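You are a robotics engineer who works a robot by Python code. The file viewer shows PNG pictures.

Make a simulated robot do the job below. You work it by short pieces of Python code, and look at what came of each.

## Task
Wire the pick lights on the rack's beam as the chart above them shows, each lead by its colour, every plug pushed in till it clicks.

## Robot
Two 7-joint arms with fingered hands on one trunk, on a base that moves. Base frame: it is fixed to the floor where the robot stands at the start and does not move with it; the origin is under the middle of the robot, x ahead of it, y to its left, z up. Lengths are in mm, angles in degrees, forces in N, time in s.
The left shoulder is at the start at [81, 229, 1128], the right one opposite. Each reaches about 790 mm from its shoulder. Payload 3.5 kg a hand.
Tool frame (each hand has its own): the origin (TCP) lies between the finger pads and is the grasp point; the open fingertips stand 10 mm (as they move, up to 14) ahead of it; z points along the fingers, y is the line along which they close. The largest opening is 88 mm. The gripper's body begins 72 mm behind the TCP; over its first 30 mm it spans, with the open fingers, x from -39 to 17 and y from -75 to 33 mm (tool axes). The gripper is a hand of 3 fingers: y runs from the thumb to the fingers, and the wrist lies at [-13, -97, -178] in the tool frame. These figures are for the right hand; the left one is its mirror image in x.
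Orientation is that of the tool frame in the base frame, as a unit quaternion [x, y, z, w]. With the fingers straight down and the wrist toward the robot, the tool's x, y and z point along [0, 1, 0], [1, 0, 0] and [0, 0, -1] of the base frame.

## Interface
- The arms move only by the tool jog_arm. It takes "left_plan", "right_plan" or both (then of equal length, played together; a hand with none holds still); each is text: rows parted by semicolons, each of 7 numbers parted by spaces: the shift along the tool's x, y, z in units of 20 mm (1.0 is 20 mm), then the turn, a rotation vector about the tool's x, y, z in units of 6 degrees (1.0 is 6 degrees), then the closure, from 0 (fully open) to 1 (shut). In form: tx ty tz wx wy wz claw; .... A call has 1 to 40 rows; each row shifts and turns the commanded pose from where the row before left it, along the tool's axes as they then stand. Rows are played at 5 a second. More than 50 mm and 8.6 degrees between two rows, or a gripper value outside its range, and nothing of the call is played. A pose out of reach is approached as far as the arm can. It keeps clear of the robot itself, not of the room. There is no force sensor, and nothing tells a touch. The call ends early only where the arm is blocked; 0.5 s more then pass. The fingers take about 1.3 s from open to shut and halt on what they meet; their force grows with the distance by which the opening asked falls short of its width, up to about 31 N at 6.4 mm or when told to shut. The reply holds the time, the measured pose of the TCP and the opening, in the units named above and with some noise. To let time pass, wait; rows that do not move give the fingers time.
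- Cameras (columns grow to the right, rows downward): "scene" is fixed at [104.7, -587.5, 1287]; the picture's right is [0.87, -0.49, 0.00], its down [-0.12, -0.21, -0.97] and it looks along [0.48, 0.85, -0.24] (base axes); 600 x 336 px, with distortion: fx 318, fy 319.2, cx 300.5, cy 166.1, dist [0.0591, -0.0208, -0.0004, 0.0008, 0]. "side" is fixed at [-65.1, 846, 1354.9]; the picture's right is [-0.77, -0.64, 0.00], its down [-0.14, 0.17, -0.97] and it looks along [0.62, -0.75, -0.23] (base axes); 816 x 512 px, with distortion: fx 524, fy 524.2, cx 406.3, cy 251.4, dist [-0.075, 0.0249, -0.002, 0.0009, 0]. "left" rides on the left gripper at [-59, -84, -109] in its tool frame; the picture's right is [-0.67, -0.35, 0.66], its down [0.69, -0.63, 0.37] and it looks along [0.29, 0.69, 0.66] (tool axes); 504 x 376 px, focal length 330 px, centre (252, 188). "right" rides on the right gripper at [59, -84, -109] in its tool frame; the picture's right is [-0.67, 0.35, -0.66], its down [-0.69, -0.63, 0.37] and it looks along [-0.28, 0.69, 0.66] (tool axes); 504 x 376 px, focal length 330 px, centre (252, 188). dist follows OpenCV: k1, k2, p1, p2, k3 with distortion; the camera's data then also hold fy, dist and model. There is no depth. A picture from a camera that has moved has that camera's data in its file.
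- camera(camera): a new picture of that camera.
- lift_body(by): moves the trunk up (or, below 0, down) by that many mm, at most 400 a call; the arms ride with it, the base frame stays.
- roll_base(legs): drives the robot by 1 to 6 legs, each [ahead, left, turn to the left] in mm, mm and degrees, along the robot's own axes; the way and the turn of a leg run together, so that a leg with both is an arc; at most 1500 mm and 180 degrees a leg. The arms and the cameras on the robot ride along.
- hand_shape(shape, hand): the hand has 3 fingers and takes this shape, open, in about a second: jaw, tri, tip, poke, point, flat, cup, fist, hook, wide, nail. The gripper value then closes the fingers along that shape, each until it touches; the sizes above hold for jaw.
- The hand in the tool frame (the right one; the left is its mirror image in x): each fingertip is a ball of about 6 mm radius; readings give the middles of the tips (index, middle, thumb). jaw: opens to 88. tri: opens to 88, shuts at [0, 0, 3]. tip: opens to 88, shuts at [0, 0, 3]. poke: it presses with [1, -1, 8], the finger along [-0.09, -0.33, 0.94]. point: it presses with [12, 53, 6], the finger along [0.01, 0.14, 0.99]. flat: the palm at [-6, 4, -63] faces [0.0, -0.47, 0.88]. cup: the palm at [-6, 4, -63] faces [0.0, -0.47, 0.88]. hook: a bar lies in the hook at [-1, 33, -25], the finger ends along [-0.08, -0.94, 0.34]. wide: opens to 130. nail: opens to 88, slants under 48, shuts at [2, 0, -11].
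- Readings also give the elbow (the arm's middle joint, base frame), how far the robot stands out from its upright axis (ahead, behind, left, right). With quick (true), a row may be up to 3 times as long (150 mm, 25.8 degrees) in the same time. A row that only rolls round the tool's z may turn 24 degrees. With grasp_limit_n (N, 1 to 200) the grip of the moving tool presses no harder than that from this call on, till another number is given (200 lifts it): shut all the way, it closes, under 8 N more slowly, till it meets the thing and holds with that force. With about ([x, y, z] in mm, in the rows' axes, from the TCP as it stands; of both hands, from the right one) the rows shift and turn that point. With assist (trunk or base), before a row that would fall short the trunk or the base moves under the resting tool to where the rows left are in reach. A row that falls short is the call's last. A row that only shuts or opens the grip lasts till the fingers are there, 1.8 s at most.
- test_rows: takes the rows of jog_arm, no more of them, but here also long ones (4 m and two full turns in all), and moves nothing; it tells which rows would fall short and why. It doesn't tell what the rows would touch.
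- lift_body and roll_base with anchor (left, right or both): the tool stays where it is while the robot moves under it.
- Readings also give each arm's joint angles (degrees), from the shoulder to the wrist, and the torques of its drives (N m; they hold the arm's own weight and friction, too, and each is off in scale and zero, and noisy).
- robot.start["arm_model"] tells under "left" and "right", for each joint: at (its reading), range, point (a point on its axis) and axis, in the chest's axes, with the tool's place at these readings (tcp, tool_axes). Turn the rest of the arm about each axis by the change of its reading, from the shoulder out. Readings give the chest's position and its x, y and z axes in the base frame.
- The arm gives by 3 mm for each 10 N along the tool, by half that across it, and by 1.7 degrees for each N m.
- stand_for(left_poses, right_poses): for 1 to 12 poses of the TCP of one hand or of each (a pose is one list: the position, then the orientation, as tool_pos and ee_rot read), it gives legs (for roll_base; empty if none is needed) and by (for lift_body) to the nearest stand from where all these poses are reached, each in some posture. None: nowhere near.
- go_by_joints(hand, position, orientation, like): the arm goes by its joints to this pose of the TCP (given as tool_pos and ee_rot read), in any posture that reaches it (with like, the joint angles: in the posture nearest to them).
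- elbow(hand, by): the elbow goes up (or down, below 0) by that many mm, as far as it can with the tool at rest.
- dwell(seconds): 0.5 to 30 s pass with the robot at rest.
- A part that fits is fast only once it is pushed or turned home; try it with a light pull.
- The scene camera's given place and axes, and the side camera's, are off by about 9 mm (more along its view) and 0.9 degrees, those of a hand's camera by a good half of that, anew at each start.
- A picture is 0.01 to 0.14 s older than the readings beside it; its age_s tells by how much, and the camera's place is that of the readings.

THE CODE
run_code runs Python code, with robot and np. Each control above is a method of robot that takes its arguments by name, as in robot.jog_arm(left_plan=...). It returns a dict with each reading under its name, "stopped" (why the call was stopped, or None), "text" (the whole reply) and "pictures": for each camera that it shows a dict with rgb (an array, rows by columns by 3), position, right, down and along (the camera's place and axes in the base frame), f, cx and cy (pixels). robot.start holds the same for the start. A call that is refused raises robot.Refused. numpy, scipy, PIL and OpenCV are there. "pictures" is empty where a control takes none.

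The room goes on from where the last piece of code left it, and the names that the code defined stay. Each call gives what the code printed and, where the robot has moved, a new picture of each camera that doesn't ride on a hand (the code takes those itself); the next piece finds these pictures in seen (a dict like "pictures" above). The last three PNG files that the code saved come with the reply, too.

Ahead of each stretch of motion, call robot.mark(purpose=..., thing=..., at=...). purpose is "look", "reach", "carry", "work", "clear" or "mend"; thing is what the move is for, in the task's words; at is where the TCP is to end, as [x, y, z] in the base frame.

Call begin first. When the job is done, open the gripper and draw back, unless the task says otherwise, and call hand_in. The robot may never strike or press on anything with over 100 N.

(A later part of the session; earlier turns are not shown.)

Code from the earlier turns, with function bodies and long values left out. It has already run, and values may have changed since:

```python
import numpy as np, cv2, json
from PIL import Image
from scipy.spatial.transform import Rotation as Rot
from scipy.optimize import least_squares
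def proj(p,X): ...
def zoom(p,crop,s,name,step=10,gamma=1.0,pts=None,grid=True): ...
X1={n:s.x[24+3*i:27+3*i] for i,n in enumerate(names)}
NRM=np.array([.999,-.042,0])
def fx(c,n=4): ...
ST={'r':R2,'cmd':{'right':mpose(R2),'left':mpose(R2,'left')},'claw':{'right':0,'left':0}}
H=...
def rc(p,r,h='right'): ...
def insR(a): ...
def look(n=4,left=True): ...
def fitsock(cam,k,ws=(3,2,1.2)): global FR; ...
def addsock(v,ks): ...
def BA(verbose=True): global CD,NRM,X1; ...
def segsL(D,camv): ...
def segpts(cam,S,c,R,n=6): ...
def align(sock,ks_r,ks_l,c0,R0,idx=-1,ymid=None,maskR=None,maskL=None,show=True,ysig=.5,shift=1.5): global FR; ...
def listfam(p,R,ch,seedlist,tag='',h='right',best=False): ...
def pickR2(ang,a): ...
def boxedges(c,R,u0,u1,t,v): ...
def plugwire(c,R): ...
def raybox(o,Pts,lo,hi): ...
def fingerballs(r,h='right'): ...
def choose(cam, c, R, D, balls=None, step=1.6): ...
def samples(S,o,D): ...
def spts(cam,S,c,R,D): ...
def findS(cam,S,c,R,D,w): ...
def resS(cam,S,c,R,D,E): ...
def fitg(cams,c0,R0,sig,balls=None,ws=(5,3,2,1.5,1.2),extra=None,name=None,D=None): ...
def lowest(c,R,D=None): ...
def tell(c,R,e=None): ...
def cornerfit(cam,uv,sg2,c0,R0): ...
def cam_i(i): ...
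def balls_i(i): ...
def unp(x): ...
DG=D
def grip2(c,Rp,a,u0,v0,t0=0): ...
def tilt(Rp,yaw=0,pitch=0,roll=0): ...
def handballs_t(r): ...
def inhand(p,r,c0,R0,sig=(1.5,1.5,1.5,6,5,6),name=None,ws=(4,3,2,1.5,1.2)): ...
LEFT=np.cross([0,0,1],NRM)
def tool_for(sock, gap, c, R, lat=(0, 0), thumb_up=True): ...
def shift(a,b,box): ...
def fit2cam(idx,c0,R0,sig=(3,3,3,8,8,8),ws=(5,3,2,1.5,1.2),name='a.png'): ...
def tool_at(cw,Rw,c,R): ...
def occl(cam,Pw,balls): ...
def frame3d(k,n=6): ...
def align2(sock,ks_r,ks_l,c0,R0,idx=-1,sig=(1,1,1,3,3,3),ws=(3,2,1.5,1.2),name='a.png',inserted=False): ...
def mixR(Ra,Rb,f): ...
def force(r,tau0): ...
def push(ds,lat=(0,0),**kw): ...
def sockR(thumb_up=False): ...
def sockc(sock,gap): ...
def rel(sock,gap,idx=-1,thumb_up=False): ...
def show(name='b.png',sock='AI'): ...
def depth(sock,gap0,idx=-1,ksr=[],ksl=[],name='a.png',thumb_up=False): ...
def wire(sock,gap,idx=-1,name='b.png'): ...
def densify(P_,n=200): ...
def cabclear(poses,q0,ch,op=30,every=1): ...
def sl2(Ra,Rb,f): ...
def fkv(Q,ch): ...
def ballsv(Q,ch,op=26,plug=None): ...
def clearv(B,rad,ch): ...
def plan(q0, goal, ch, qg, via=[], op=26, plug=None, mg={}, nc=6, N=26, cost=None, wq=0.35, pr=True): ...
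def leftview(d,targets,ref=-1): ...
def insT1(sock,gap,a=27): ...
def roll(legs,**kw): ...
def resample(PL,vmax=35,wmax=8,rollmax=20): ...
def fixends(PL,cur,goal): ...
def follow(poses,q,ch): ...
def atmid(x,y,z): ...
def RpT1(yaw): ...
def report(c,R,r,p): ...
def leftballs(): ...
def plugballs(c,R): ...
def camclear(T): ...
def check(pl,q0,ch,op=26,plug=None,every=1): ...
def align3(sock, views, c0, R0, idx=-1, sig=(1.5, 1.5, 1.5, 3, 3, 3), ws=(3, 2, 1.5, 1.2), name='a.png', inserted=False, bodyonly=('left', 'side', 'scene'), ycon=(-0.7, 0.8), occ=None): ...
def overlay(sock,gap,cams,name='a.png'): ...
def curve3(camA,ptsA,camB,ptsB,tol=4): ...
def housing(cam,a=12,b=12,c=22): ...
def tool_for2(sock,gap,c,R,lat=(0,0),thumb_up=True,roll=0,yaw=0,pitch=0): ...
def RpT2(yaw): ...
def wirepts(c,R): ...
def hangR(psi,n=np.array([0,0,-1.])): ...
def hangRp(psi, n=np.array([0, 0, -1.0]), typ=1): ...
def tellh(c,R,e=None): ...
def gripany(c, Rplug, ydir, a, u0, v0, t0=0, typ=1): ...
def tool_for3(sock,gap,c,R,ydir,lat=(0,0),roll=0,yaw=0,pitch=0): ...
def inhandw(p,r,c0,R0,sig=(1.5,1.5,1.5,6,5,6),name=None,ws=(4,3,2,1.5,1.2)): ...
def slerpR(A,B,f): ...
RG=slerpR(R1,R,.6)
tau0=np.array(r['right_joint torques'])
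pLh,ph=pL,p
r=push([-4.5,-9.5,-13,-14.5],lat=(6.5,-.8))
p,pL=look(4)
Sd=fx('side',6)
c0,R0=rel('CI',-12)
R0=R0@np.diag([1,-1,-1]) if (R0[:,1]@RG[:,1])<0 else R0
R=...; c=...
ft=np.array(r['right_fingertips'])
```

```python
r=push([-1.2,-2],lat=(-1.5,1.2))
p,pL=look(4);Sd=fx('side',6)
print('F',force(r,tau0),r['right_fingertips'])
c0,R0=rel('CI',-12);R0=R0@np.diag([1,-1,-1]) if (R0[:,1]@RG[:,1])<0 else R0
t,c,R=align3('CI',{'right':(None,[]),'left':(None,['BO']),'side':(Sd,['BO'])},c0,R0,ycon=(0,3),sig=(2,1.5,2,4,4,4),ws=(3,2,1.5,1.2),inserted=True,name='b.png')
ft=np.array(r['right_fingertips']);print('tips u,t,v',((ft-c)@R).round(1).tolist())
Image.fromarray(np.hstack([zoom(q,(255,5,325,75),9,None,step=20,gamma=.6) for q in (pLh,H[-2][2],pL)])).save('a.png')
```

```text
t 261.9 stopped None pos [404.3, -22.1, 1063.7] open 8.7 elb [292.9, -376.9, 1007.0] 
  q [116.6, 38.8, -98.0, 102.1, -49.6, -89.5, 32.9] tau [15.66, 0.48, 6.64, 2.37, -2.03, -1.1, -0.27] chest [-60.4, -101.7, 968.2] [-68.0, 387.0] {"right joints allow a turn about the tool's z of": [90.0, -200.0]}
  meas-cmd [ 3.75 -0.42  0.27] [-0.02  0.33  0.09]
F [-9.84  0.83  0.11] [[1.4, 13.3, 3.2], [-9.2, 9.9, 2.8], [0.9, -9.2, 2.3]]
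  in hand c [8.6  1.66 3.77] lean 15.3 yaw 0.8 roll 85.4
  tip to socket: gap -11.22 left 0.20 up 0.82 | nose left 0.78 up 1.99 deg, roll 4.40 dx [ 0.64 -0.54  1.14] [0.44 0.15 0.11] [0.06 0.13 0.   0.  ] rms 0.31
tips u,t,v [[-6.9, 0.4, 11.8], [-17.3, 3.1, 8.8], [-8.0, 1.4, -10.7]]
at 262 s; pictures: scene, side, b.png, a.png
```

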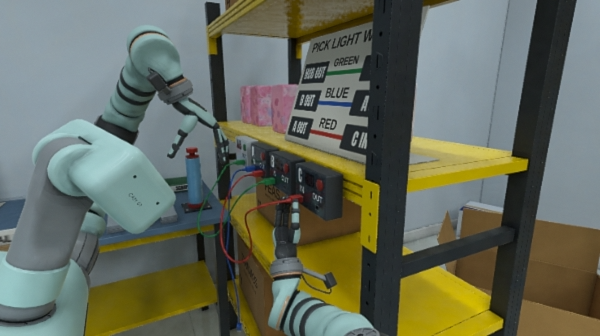

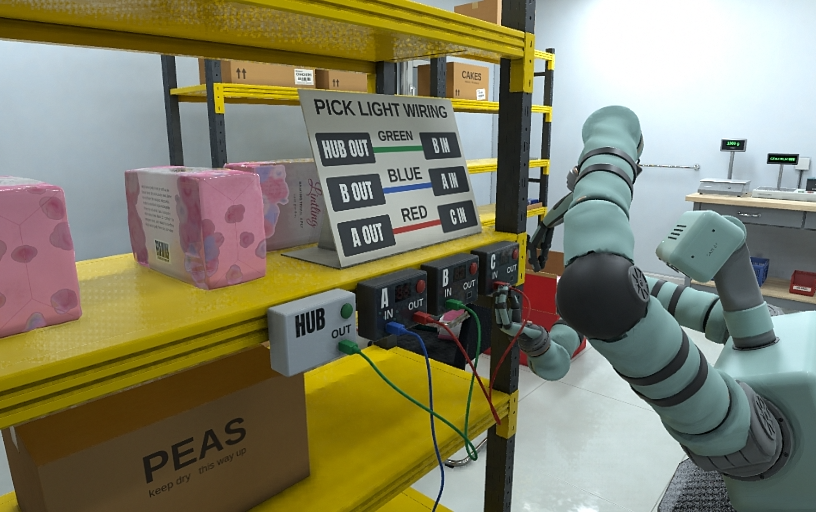

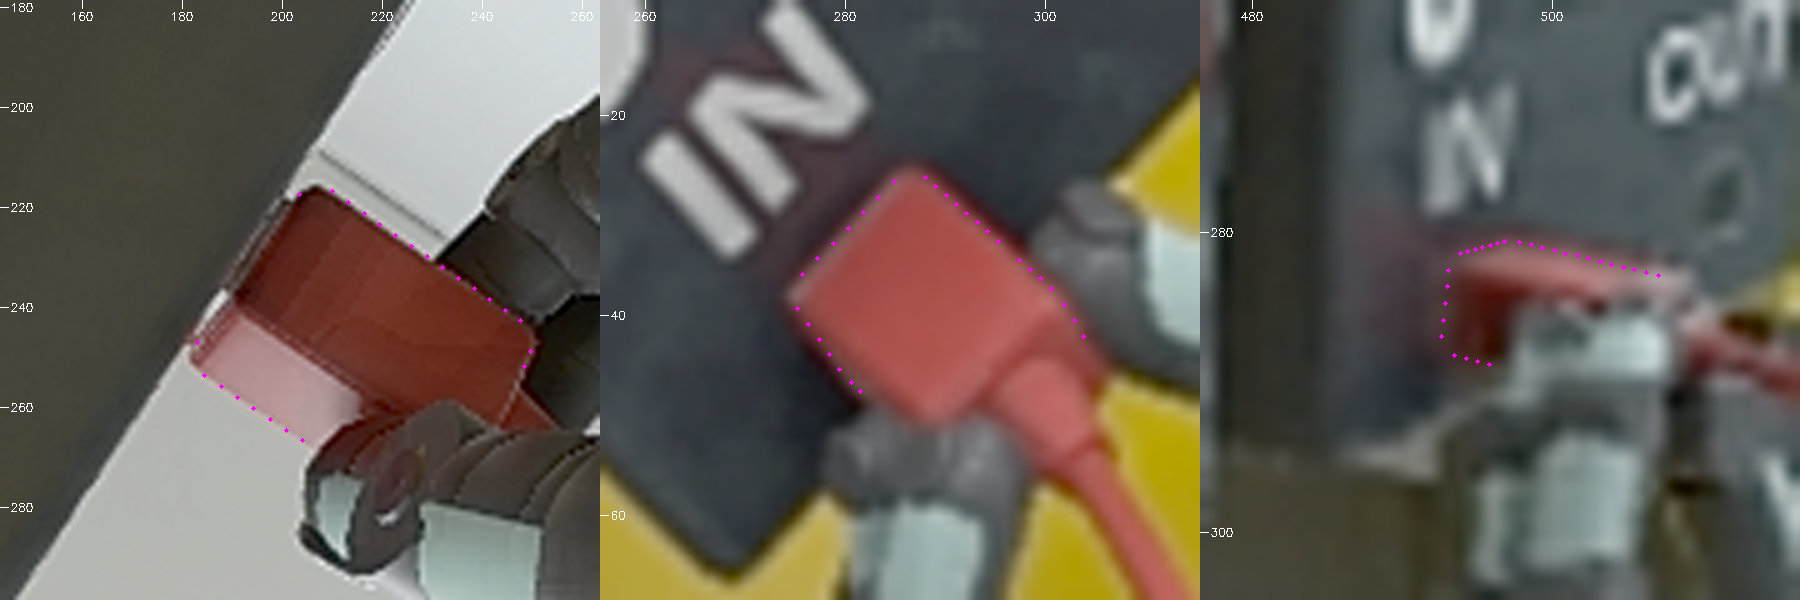

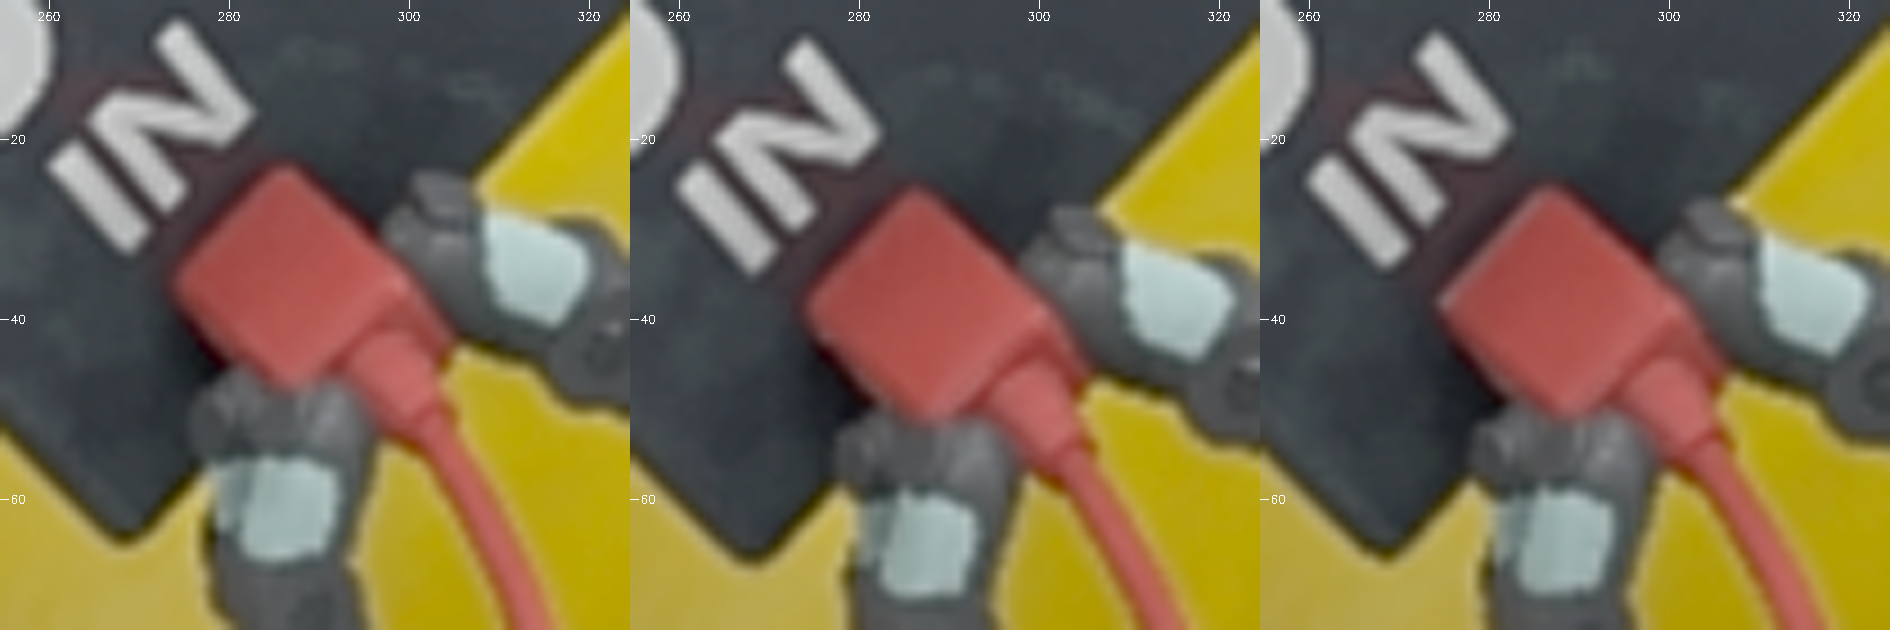

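```python
pLp,pp=pL,p
r=push([3,5.5],lat=(-.8,0))
p,pL=look(4);Sd=fx('side',6)
print('F',force(r,tau0),r['right_fingertips'])
c0,R0=rel('CI',-12);R0=R0@np.diag([1,-1,-1]) if (R0[:,1]@RG[:,1])<0 else R0
t,c,R=align3('CI',{'right':(None,[]),'left':(None,['BO']),'side':(Sd,['BO'])},c0,R0,ycon=(0,3),sig=(2,1.5,2,4,4,4),ws=(3,2,1.5,1.2),inserted=True,name=None)
Image.fromarray(np.vstack([np.hstack([zoom(q,(255,5,325,65),9,None,step=20,gamma=.6) for q in (pLh,pLp,pL)]),np.hstack([zoom(q,(170,205,260,285),7,None,step=20,gamma=.6) for q in (ph,pp,p)])])).save('a.png')
for i,(p_,r_,pl_) in enumerate(H):
    x=np.array(r_['right_tool_pos'])
    if x[0]>395 and abs(x[2]-1065)<12: print(i,r_['time'],x.round(1).tolist(),r_['right_opening'],pl_ is not None)
```

```text
t 262.8 stopped None pos [405.7, -22.1, 1062.7] open 8.7 elb [296.1, -380.4, 1005.7] 
  q [116.3, 38.6, -98.0, 101.0, -50.5, -89.3, 33.9] tau [14.08, 4.2, 6.11, -1.61, 0.11, -0.49, -0.06] chest [-62.1, -103.0, 968.1] [-68.0, 387.0] {"right joints allow a turn about the tool's z of": [90.0, -190.0]}
  meas-cmd [-0.31  0.61 -0.73] [-0.12 -0.01  0.33]
F [ 0.94 -1.05  0.87] [[3.2, 13.4, 4.7], [-10.0, 10.4, 2.4], [0.1, -9.6, 1.7]]
  in hand c [8.77 1.53 3.73] lean 14.8 yaw -2.0 roll 87.2
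  tip to socket: gap -11.22 left -0.16 up 0.73 | nose left -1.66 up 1.82 deg, roll 1.96 dx [0.13 0.3  0.65] [ 0.41 -0.87  0.17] [0.07 0.14 0.   0.  ] rms 0.38
Traceback (most recent call last):
  File "code193", line 8, in <module>
    for i,(p_,r_,pl_) in enumerate(H):
          ^^^^^^^^^^^
ValueError: not enough values to unpack (expected 3, got 2)
at 263 s; pictures: scene, side, a.png
```

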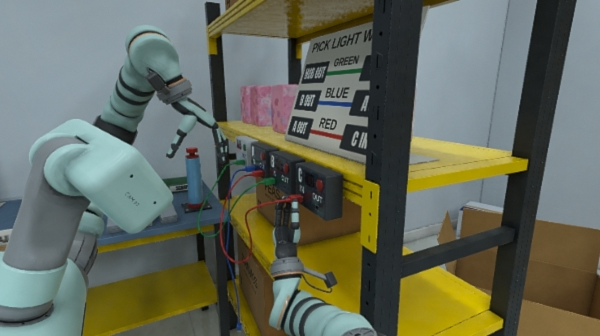

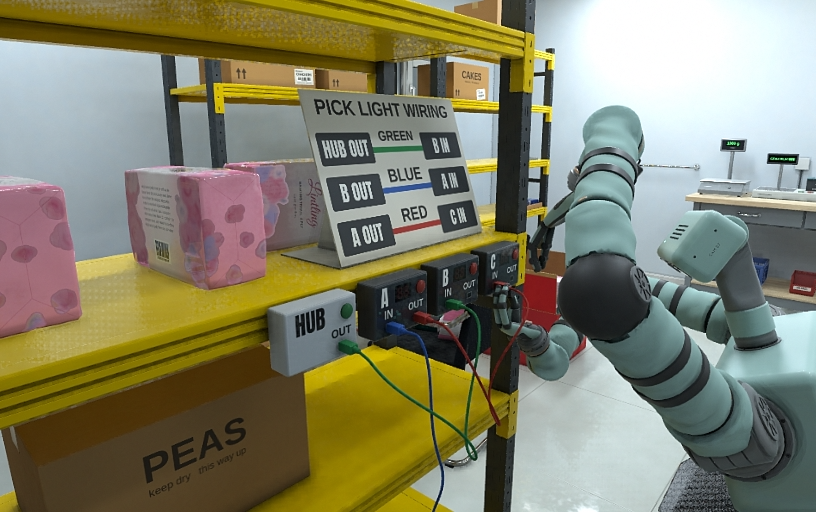

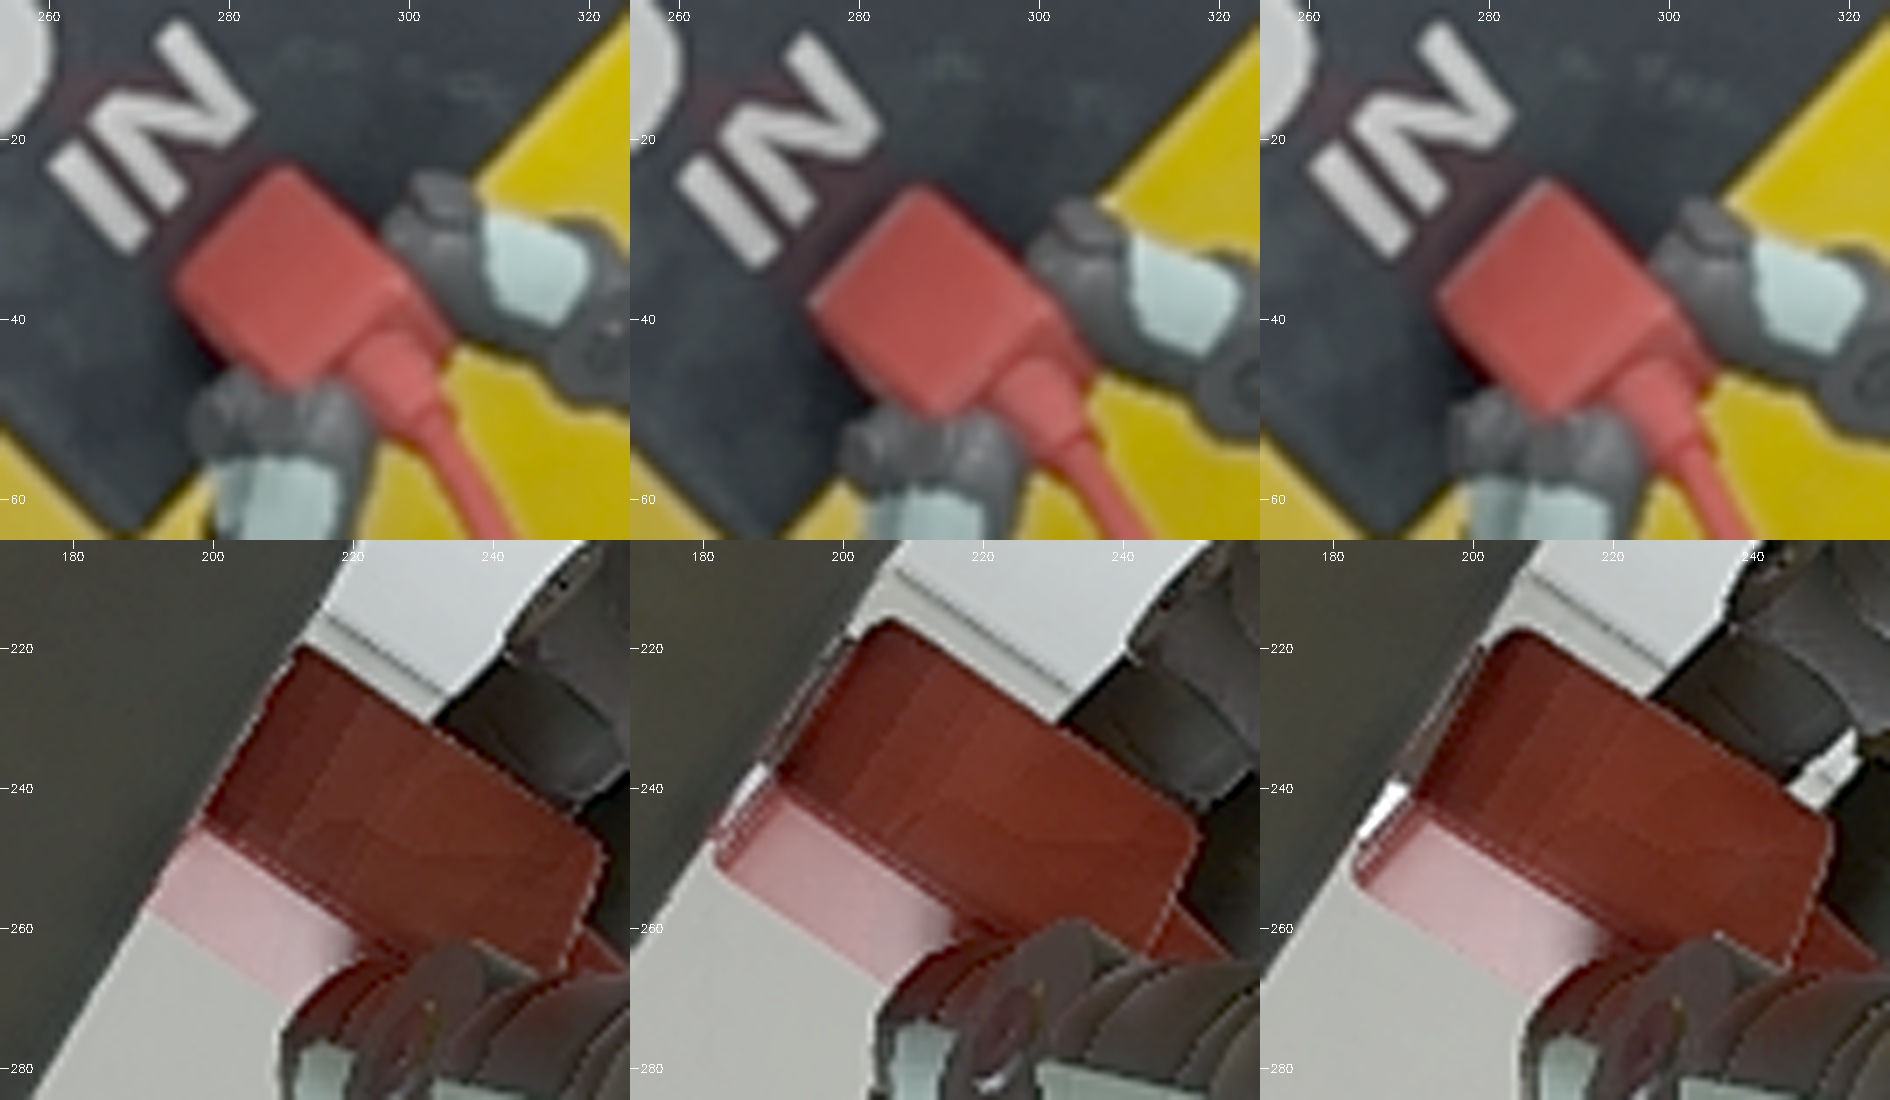

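```python
last=None
for i,h in enumerate(H):
    p_,r_=h[:2]
    x=np.array(r_['right_tool_pos'])
    if x[0]>385 and abs(x[2]-1065)<14:
        print(i,r_['time'],x.round(1).tolist(),r_['right_opening'],len(h),np.round(r_['right_joint torques'],1).tolist(),r_['chest position'])
```

```text
7 32.2 [386.1, 281.4, 1064.9] 8.2 3 [11.4, 2.5, 5.4, -1.6, -0.4, -0.4, -0.1] [-10.6, 173.4, 1035.7]
8 42.1 [407.5, 276.7, 1065.0] 0.2 3 [12.3, 3.1, 5.3, -1.0, -0.4, -0.3, -0.0] [-10.5, 173.4, 1035.7]
9 42.1 [407.5, 276.7, 1065.0] 0.2 3 [12.3, 3.1, 5.3, -1.0, -0.4, -0.3, -0.0] [-10.5, 173.4, 1035.7]
27 111.8 [389.0, 278.0, 1066.3] 8.2 3 [8.9, -2.6, 0.9, 2.9, 0.2, -0.4, 0.0] [20.3, 172.2, 969.1]
28 114.4 [406.4, 277.1, 1068.1] 8.2 3 [9.6, -2.2, 1.2, 2.9, 0.0, -0.3, 0.0] [20.5, 172.1, 968.8]
29 116.1 [414.7, 276.3, 1066.4] 8.3 3 [9.2, -1.3, 2.1, 1.9, -0.3, -0.4, -0.1] [19.0, 173.2, 970.0]
30 117.2 [419.4, 274.6, 1066.9] 8.7 3 [8.2, -0.1, 3.2, 0.2, -0.6, -0.7, -0.2] [18.0, 173.9, 970.0]
31 118.2 [425.3, 274.3, 1067.6] 8.7 3 [8.7, 1.1, 6.5, -2.6, -1.5, -1.4, -0.6] [15.9, 172.5, 970.4]
32 118.2 [425.3, 274.3, 1067.6] 8.7 3 [8.7, 1.1, 6.5, -2.6, -1.5, -1.4, -0.6] [15.9, 172.5, 970.4]
33 120.4 [421.0, 274.4, 1067.3] 8.1 3 [10.1, -2.5, 0.2, 3.0, 0.2, -0.0, 0.2] [19.4, 173.2, 970.0]
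34 122.4 [401.4, 277.3, 1066.0] 22.8 3 [9.4, -2.3, 1.0, 2.5, 0.2, -0.4, 0.0] [17.9, 171.9, 971.3]
35 123.7 [401.5, 276.3, 1067.5] 5.0 3 [8.8, -1.1, 0.9, 2.3, 0.0, -0.2, 0.0] [17.8, 171.9, 971.3]
36 125.4 [407.8, 277.2, 1068.1] 3.7 3 [6.3, 1.2, 5.4, -3.2, -1.7, -0.7, -0.4] [15.1, 172.9, 971.0]
37 125.4 [407.8, 277.2, 1068.1] 3.7 3 [6.3, 1.2, 5.4, -3.2, -1.7, -0.7, -0.4] [15.1, 172.9, 971.0]
38 126.3 [405.9, 277.6, 1067.5] 3.4 3 [10.0, -2.9, -1.4, 3.5, 0.7, 0.3, 0.3] [20.7, 172.5, 969.8]
39 126.3 [405.9, 277.6, 1067.5] 3.4 3 [10.0, -2.9, -1.4, 3.5, 0.7, 0.3, 0.3] [20.7, 172.5, 969.8]
49 154.4 [392.2, 371.4, 1066.5] 10.8 3 [13.4, 3.6, 5.0, 0.4, -0.2, -0.4, -0.0] [-57.8, 173.3, 968.4]
50 160.8 [413.7, 370.4, 1066.7] 10.8 3 [14.2, 3.4, 4.8, 0.7, -0.2, -0.4, 0.0] [-57.7, 173.4, 968.4]
51 160.8 [413.7, 370.4, 1066.7] 10.8 3 [14.2, 3.4, 4.8, 0.7, -0.2, -0.4, 0.0] [-57.7, 173.4, 968.4]
52 162.4 [421.7, 367.3, 1066.7] 10.2 3 [13.2, 5.4, 5.3, -1.1, -1.3, -1.0, 0.1] [-57.8, 172.9, 968.5]
53 163.3 [426.1, 369.6, 1066.4] 8.5 3 [14.1, 6.1, 5.3, -1.7, -1.6, -1.4, -0.0] [-60.4, 172.1, 969.4]
54 164.8 [433.3, 370.6, 1068.8] 9.0 3 [13.0, 9.3, 5.9, -4.0, -3.3, -2.5, 0.1] [-60.8, 173.4, 968.0]
55 164.8 [433.3, 370.6, 1068.8] 9.0 3 [13.0, 9.3, 5.9, -4.0, -3.3, -2.5, 0.1] [-60.8, 173.4, 968.0]
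56 165.9 [429.4, 371.7, 1066.6] 8.2 3 [16.0, -0.6, 4.1, 3.8, 1.6, 0.3, -0.2] [-55.9, 173.2, 968.1]
63 183.7 [388.4, 209.8, 1066.0] 4.3 3 [13.5, 2.9, 5.2, 0.6, -0.2, -0.5, -0.0] [-62.3, 27.8, 970.5]
64 188.2 [405.9, 209.1, 1064.1] 5.2 3 [14.2, 4.1, 4.8, 0.8, -0.2, -0.4, 0.0] [-62.1, 27.8, 970.5]
65 188.2 [405.9, 209.1, 1064.1] 5.2 3 [14.2, 4.1, 4.8, 0.8, -0.2, -0.4, 0.0] [-62.1, 27.8, 970.5]
66 188.2 [405.9, 209.1, 1064.1] 5.2 3 [14.2, 4.1, 4.8, 0.8, -0.2, -0.4, 0.0] [-62.1, 27.8, 970.5]
67 188.2 [405.9, 209.1, 1064.1] 5.2 3 [14.2, 4.1, 4.8, 0.8, -0.2, -0.4, 0.0] [-62.1, 27.8, 970.5]
68 190.8 [410.5, 208.1, 1064.6] 4.5 3 [15.2, 4.8, 5.9, 0.2, -0.5, -0.7, -0.0] [-60.8, 28.8, 969.6]
69 192.5 [415.1, 209.3, 1065.1] 4.8 3 [14.8, 6.4, 6.0, -1.5, -1.8, -1.5, 0.1] [-62.6, 28.1, 968.8]
70 193.7 [423.1, 207.9, 1064.4] 3.6 3 [13.8, 7.4, 6.3, -3.3, -2.7, -2.3, 0.1] [-64.9, 29.2, 969.3]
71 194.9 [419.3, 209.9, 1064.6] 3.0 3 [16.1, 0.7, 5.2, 2.9, 1.2, 0.0, -0.2] [-60.7, 28.7, 969.3]
78 214.0 [400.9, 125.1, 1067.9] 7.3 3 [12.4, 0.6, 2.5, 3.3, 0.1, -0.3, 0.0] [-62.7, 27.2, 968.3]
79 215.5 [408.5, 126.6, 1070.0] 7.3 3 [11.8, 1.1, 3.8, 1.0, -0.2, -0.8, -0.1] [-64.8, 26.8, 969.6]
80 216.9 [416.7, 125.2, 1071.6] 5.8 3 [8.9, 3.9, 6.3, -4.7, -1.2, -2.6, -0.6] [-66.5, 28.0, 970.0]
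81 216.9 [416.7, 125.2, 1071.6] 5.8 3 [8.9, 3.9, 6.3, -4.7, -1.2, -2.6, -0.6] [-66.5, 28.0, 970.0]
82 217.8 [415.8, 125.1, 1069.1] 5.6 3 [7.2, 3.9, 4.8, -5.3, -1.1, -2.0, -0.5] [-66.5, 28.0, 970.3]
83 220.5 [396.1, 126.3, 1066.0] 23.8 3 [12.9, 3.0, 5.2, 1.5, -0.1, -0.3, 0.0] [-63.3, 27.0, 969.1]
84 223.6 [400.0, 129.2, 1066.9] 0.2 3 [8.6, 7.0, 7.0, -7.4, 0.1, -2.2, -0.6] [-67.1, 28.0, 969.8]
85 224.7 [396.2, 129.1, 1065.8] 0.2 3 [14.3, 1.5, 4.6, 4.0, -0.1, 0.3, 0.1] [-61.1, 27.3, 969.0]
96 243.6 [395.5, -18.7, 1064.1] 11.0 3 [13.3, 3.7, 5.9, -0.3, -0.2, -0.4, -0.1] [-63.5, -102.4, 972.2]
97 245.1 [406.1, -18.4, 1062.9] 11.0 3 [12.6, 5.0, 5.4, -1.8, 0.4, -0.3, 0.0] [-64.5, -102.9, 971.3]
98 246.4 [412.0, -18.3, 1063.3] 9.0 3 [9.9, 9.2, 4.7, -6.9, 2.6, -0.1, 0.3] [-67.6, -102.2, 971.7]
99 249.1 [393.7, -20.0, 1062.0] 26.1 3 [13.0, 2.8, 5.9, -0.6, -0.2, -0.4, -0.0] [-63.1, -102.5, 968.8]
100 251.0 [391.7, -20.3, 1064.2] 6.0 3 [12.8, 3.5, 5.8, -0.7, 0.1, -0.4, -0.0] [-63.3, -102.6, 968.8]
101 252.4 [399.2, -18.8, 1065.2] 4.2 3 [10.0, 9.8, 4.2, -7.1, 3.4, 0.6, 0.4] [-66.6, -102.1, 968.9]
102 253.3 [399.2, -18.8, 1066.4] 4.2 3 [10.9, 10.0, 5.4, -6.7, 3.1, 0.4, 0.2] [-66.2, -102.1, 968.7]
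103 255.6 [407.4, -20.5, 1063.3] 23.5 3 [14.1, 3.8, 5.9, -0.4, 0.0, -0.3, -0.1] [-62.2, -103.6, 967.9]
104 258.4 [408.8, -19.0, 1061.7] 8.8 3 [12.3, 9.2, 5.5, -6.2, 3.3, 1.1, 0.4] [-65.7, -101.7, 968.1]
105 259.3 [408.7, -20.3, 1064.5] 9.4 3 [10.6, 11.2, 5.2, -6.5, 3.6, 0.6, 0.3] [-66.2, -101.7, 967.9]
106 260.1 [410.0, -22.1, 1063.7] 9.2 3 [10.2, 12.3, 5.3, -7.5, 4.2, 0.7, 0.4] [-66.5, -101.6, 967.9]
107 261.2 [406.2, -22.4, 1063.6] 8.8 3 [14.8, 0.3, 5.8, 1.8, -1.3, -0.6, -0.2] [-60.8, -102.1, 968.2]
108 261.9 [404.3, -22.1, 1063.7] 8.7 3 [15.7, 0.5, 6.6, 2.4, -2.0, -1.1, -0.3] [-60.4, -101.7, 968.2]
109 262.8 [405.7, -22.1, 1062.7] 8.7 3 [14.1, 4.2, 6.1, -1.6, 0.1, -0.5, -0.1] [-62.1, -103.0, 968.1]
at 263 s; pictures: none, as the robot has not moved
```

```python
sets={'AI':(28,[29,30,31,33,36,38]),'HO':(50,[52,53,54,56]),'AO':(64,[68,69,70,71]),'BI':(83,[78,79,80,82,84,85]),'CI':(96,[97,98,101,106,107,108])}
for k,(i0,ids) in sets.items():
    t0=np.array(H[i0][1]['right_joint torques'])
    print(k,[(i,force(H[i][1],t0).round(1).tolist()) for i in ids])
def tile(i,sock,cam='left',half=22,s=8):
    p_,r_,pl_=H[i];q=rc(pl_,r_,'left') if cam=='left' else rc(p_,r_)
    u=proj(q,X1[sock]-NRM*8)[0].round().astype(int);u=np.clip(u,half,[504-half,376-half])
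    a=zoom(q,(u[0]-half,u[1]-half,u[0]+half,u[1]+half),s,None,gamma=.6,grid=False);cv2.putText(a,f'{sock} {i}',(5,20),0,.7,(255,255,255),2);return a
prs=[('AI',36,38),('HO',54,56),('AO',70,71),('BI',84,85),('CI',106,108)]
Image.fromarray(np.vstack([np.hstack([tile(p_[k],p_[0]) for p_ in prs]) for k in (1,2)])).save('a.png')
Image.fromarray(np.vstack([np.hstack([tile(p_[k],p_[0],'right',36,5) for p_ in prs]) for k in (1,2)])).save('b.png')
```

```text
AI [(29, [3.2, -0.2, -0.1]), (30, [7.0, -0.9, -0.7]), (31, [18.1, 1.6, 3.5]), (33, [-1.9, 1.2, -0.4]), (36, [15.5, 0.7, -1.4]), (38, [-5.4, 1.9, -1.7])]
HO [(52, [5.9, 1.4, 1.1]), (53, [7.7, 2.6, 2.2]), (54, [16.9, 4.3, 4.1]), (56, [-9.1, 0.9, -1.1])]
AO [(68, [0.8, -0.5, 2.3]), (69, [7.7, 2.3, 3.6]), (70, [13.5, 5.7, 4.4]), (71, [-8.1, 0.2, 0.1])]
BI [(78, [-1.4, 5.2, 2.3]), (79, [4.3, 6.9, 2.9]), (80, [19.2, 9.3, 2.0]), (82, [16.7, 8.6, -3.0]), (84, [19.6, 2.2, -0.4]), (85, [-4.7, 1.2, 0.5])]
CI [(97, [3.8, -0.7, -0.2]), (98, [17.4, -1.9, 0.3]), (101, [19.7, -1.4, -0.1]), (106, [21.4, -6.1, 2.0]), (107, [-6.0, 2.8, -0.7]), (108, [-8.8, 1.5, 0.8])]
at 263 s; pictures: a.png, b.png
```

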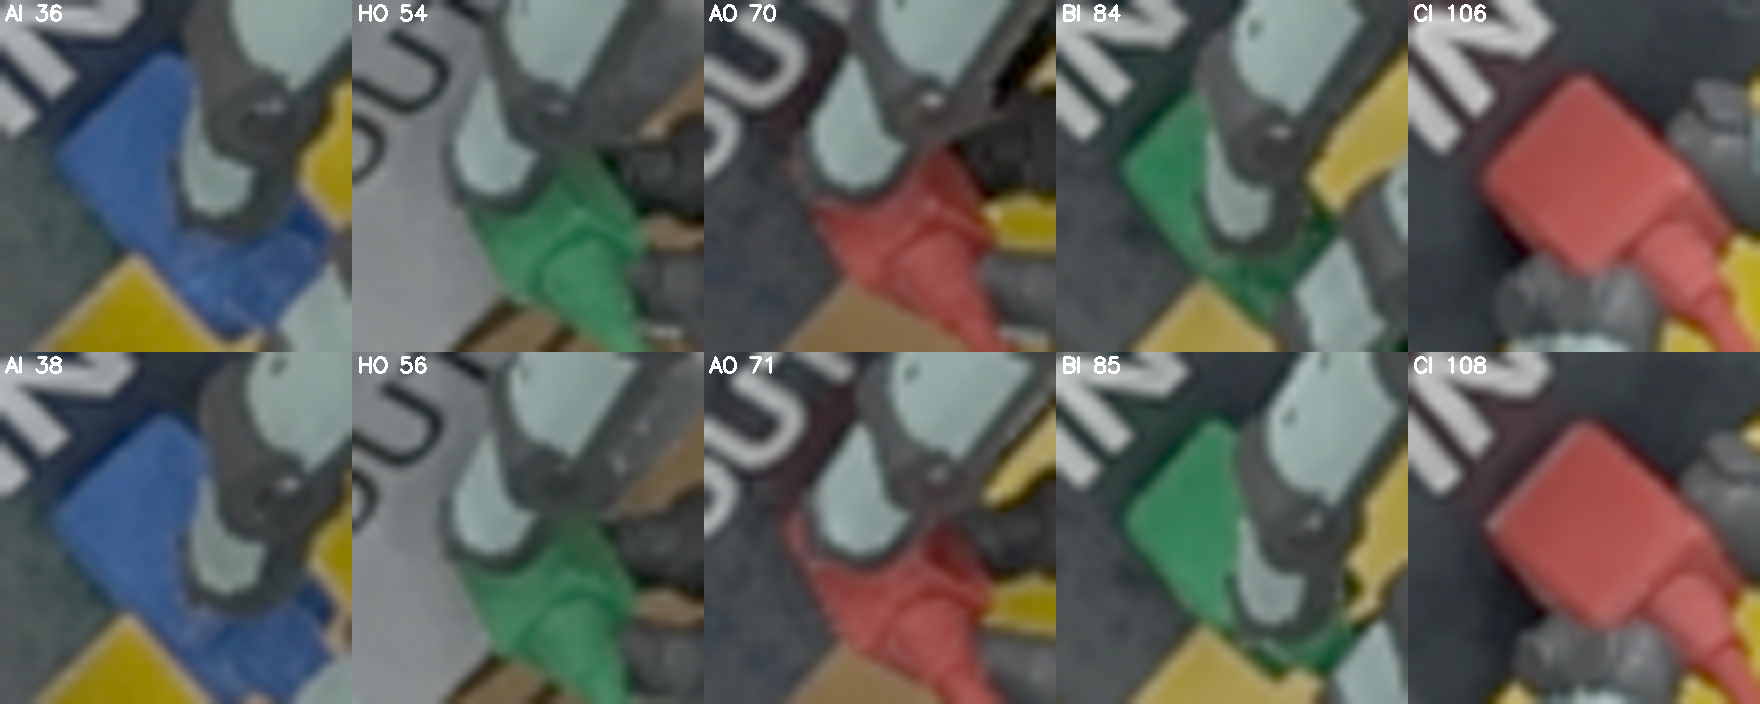

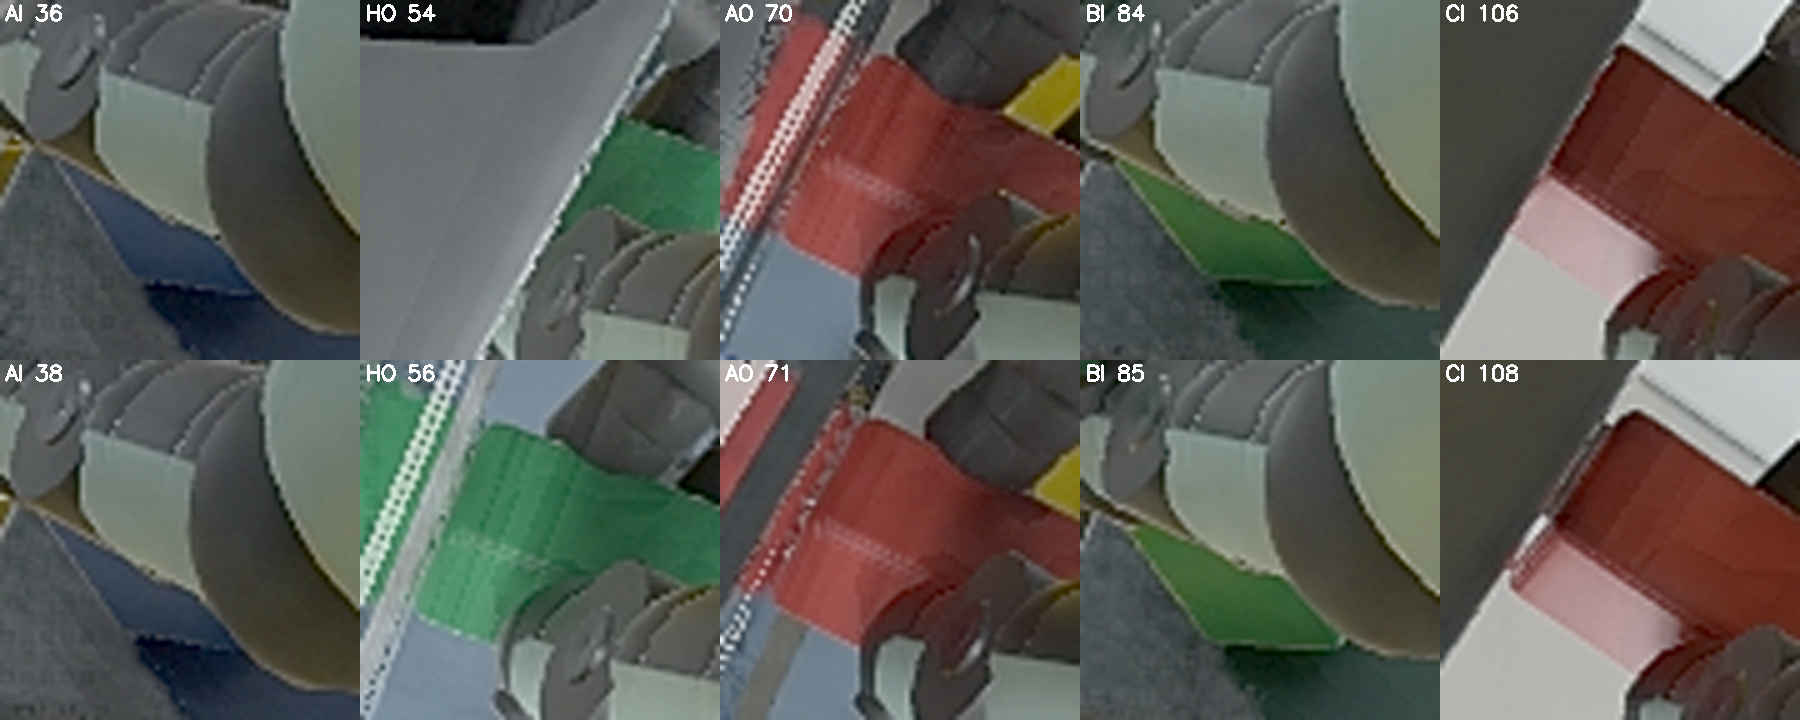

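```python
for i in range(86,97): print(i,H[i][1]['time'],H[i][1]['right_tool_pos'])
def fitsock(sock,cams,name=None,gap0=-12.3):
    c_,R_,e=fitb(cams,sockc(sock,gap0),sockR(),np.array([2,2,2,5,5,5]),name=name)
    d=c_+R_[:,0]*(DG[0]/2)-X1[sock]
    print(sock,'front face gap %.2f left %.2f up %.2f | nose left %.2f up %.2f roll %.2f'%(-d@NRM,d@LEFT,d[2],np.degrees(R_[:,0]@LEFT),np.degrees(R_[2,0]),np.degrees(R_[2,2])),round(e,2));return c_,R_
def fitb(cams,c0,R0,sig,ws=(3,2,1.5,1.2),name=None):
    def cr_(x): return c0+x[:3],R0@Rot.from_rotvec(np.radians(x[3:6])).as_matrix()
    x=np.zeros(6+2*len(cams))
    def cs(x):
        out=[]
        for i,cam in enumerate(cams):
            q=dict(cam);q['cx']=q['cx']+x[6+2*i];q['cy']=q['cy']+x[7+2*i];out.append(q)
        return out
    for w in ws:
        C=cs(x);Ss=[choose(cam,*cr_(x),DG) for cam in C];Ss=[S[S[:,0]==0] for S in Ss];Es=[findS(cam,S,*cr_(x),DG,w if cam['f']<400 else min(w,1.5)) for cam,S in zip(C,Ss)]
        s=least_squares(lambda x:np.concatenate([resS(cam,S,*cr_(x),DG,E)/.6 for cam,S,E in zip(cs(x),Ss,Es)]+[x[:6]/sig,x[6:]/.7]),x,loss='soft_l1',f_scale=.7);x=s.x
    c,R=cr_(x)
    if name is not None:
        for cam,S in zip(cs(x),Ss):
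            half=30 if cam['f']<400 else 15;u=proj(cam,c)[0].round().astype(int);u=np.clip(u,half,np.array(cam['rgb'].shape[1::-1])-half)
            name.append(zoom(cam,(u[0]-half,u[1]-half,u[0]+half,u[1]+half),180//half,None,gamma=.65,grid=False,pts=spts(cam,S,c,R,DG)[:,0]))
    return c,R,np.std(s.fun)*.6
rowsI=[]
for sock in ['HO','AI','AO','BI']:
    L=[];cams=[rc(H[93][0],H[93][1]),rc(H[94][0],H[94][1]),rc(H[95][0],H[95][1]),Sd]
    if sock in('AO','BI'): cams.append(rc(H[93][2],H[93][1],'left'))
    fitsock(sock,cams,L)
    while len(L)<5:L.append(L[0]*0)
    rowsI.append(np.hstack(L))
Image.fromarray(np.vstack(rowsI)).save('a.png')
```

```text
86 230.9 [263.7, 223.6, 586.2]
87 230.9 [263.7, 223.6, 586.2]
88 230.9 [263.7, 223.6, 586.2]
89 232.2 [302.2, 227.8, 510.2]
90 232.2 [302.2, 227.8, 510.2]
91 233.0 [322.4, 226.8, 497.8]
92 234.5 [325.1, 226.8, 499.5]
93 238.1 [305.2, 98.5, 1003.9]
94 239.2 [306.8, -37.0, 1002.9]
95 242.3 [376.1, -17.2, 1064.5]
96 243.6 [395.5, -18.7, 1064.1]
HO front face gap -0.61 left -0.76 up 0.16 | nose left -0.71 up 0.30 roll -0.38 0.18
AI front face gap -0.36 left -0.68 up 0.02 | nose left 0.52 up 0.27 roll -1.88 0.22
AO front face gap -0.20 left 0.33 up 0.38 | nose left -2.27 up 0.39 roll 2.19 0.25
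BI front face gap 0.30 left -0.19 up 0.00 | nose left -1.96 up -1.63 roll 2.79 0.33
at 263 s; pictures: a.png
```

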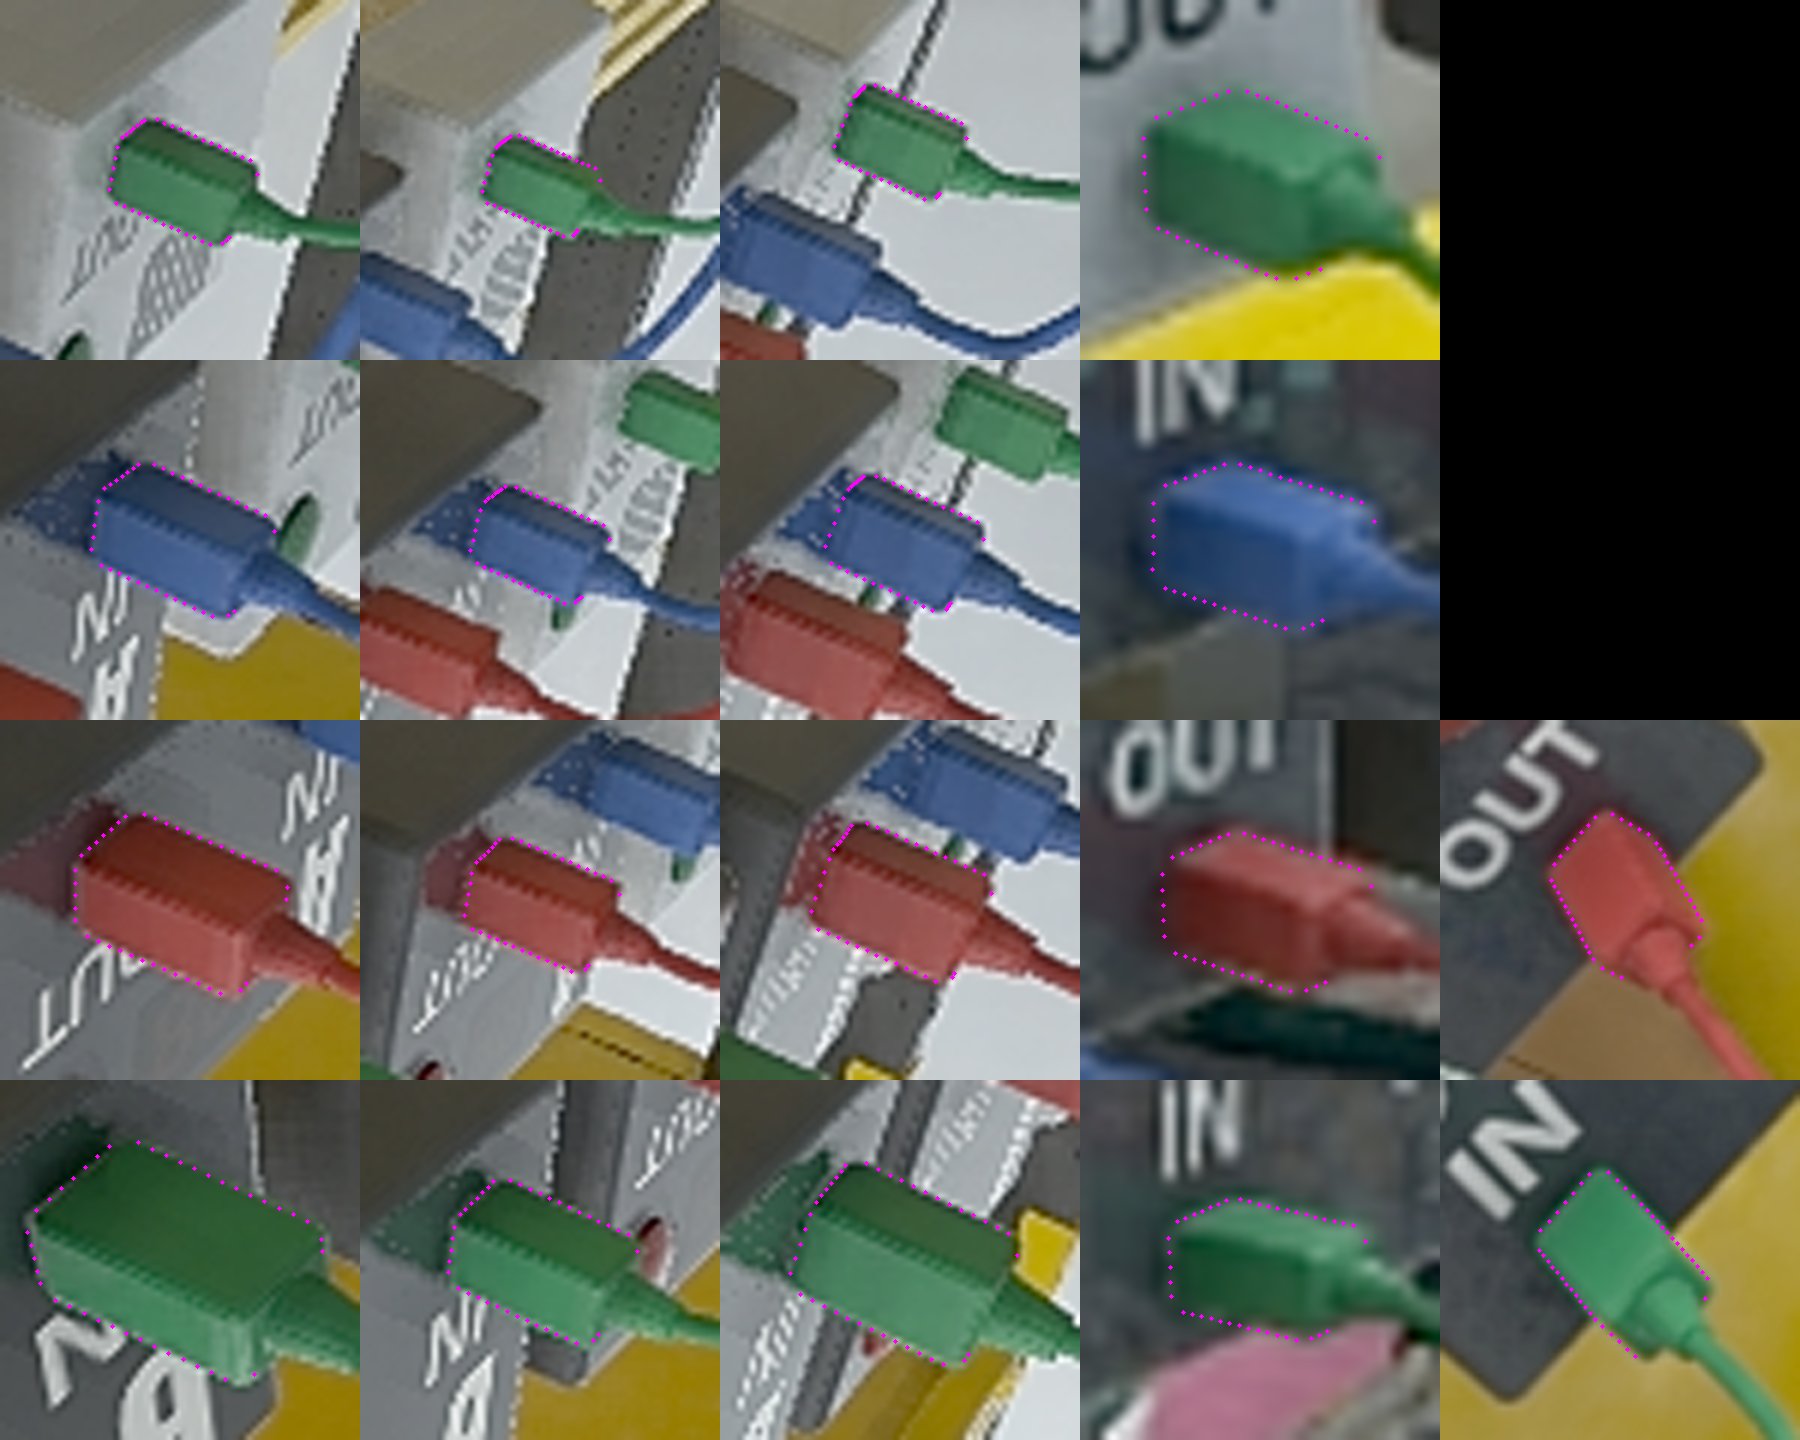

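```python
r=push([3,6.5,9.5,12,13.5],lat=(-6.3,0),grasp_limit_n=25)
p,pL=look(4);Sd=fx('side',6)
print('F',force(r,tau0),r['right_fingertips'])
def ci(gap=-12,name=None):
    c0,R0=rel('CI',gap);R0=R0@np.diag([1,-1,-1]) if (R0[:,1]@RG[:,1])<0 else R0
    t,c,R=align3('CI',{'right':(None,[]),'left':(None,['BO']),'side':(Sd,['BO'])},c0,R0,ycon=(0,3),sig=(2,1.5,2,4,4,4),ws=(3,2,1.5,1.2),inserted=True,name=name)
    ft=np.array(ST['r']['right_fingertips']);print('tips u,t,v',((ft-c)@R).round(1).tolist());return t,c,R
t,c,R=ci()
Image.fromarray(np.vstack([np.hstack([zoom(q,(255,5,325,65),9,None,step=20,gamma=.6) for q in (pLh,pLp,pL)]),np.hstack([zoom(q,(170,205,260,285),7,None,step=20,gamma=.6) for q in (ph,pp,p)])])).save('a.png')
```

```text
t 264.3 stopped None pos [410.9, -24.8, 1063.5] open 8.2 elb [291.8, -378.3, 1005.5] 
  q [115.8, 38.8, -98.8, 98.8, -52.2, -89.7, 37.5] tau [10.57, 14.51, 5.96, -9.18, 4.81, 0.56, 0.36] chest [-68.8, -99.5, 971.5] [-68.0, 387.0] {"right joints allow a turn about the tool's z of": [90.0, -190.0]}
  meas-cmd [-8.34  4.76  0.07] [-0.16 -0.37  1.03]
F [23.81 -9.09  3.62] [[3.8, 14.0, 4.2], [-10.2, 10.0, 2.4], [-1.6, -7.9, 0.9]]
  in hand c [4.76 3.82 3.15] lean 12.5 yaw -1.0 roll 88.3
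  tip to socket: gap -11.79 left -0.56 up 0.65 | nose left 0.07 up -0.05 deg, roll 1.19 dx [ 0.07 -0.34  0.45] [ 0.43 -0.78  0.05] [0.01 0.17 0.   0.  ] rms 0.43
tips u,t,v [[-0.9, 1.0, 10.2], [-14.9, 2.4, 6.0], [-6.5, -0.5, -11.8]]
at 264 s; pictures: scene, side, a.png
```

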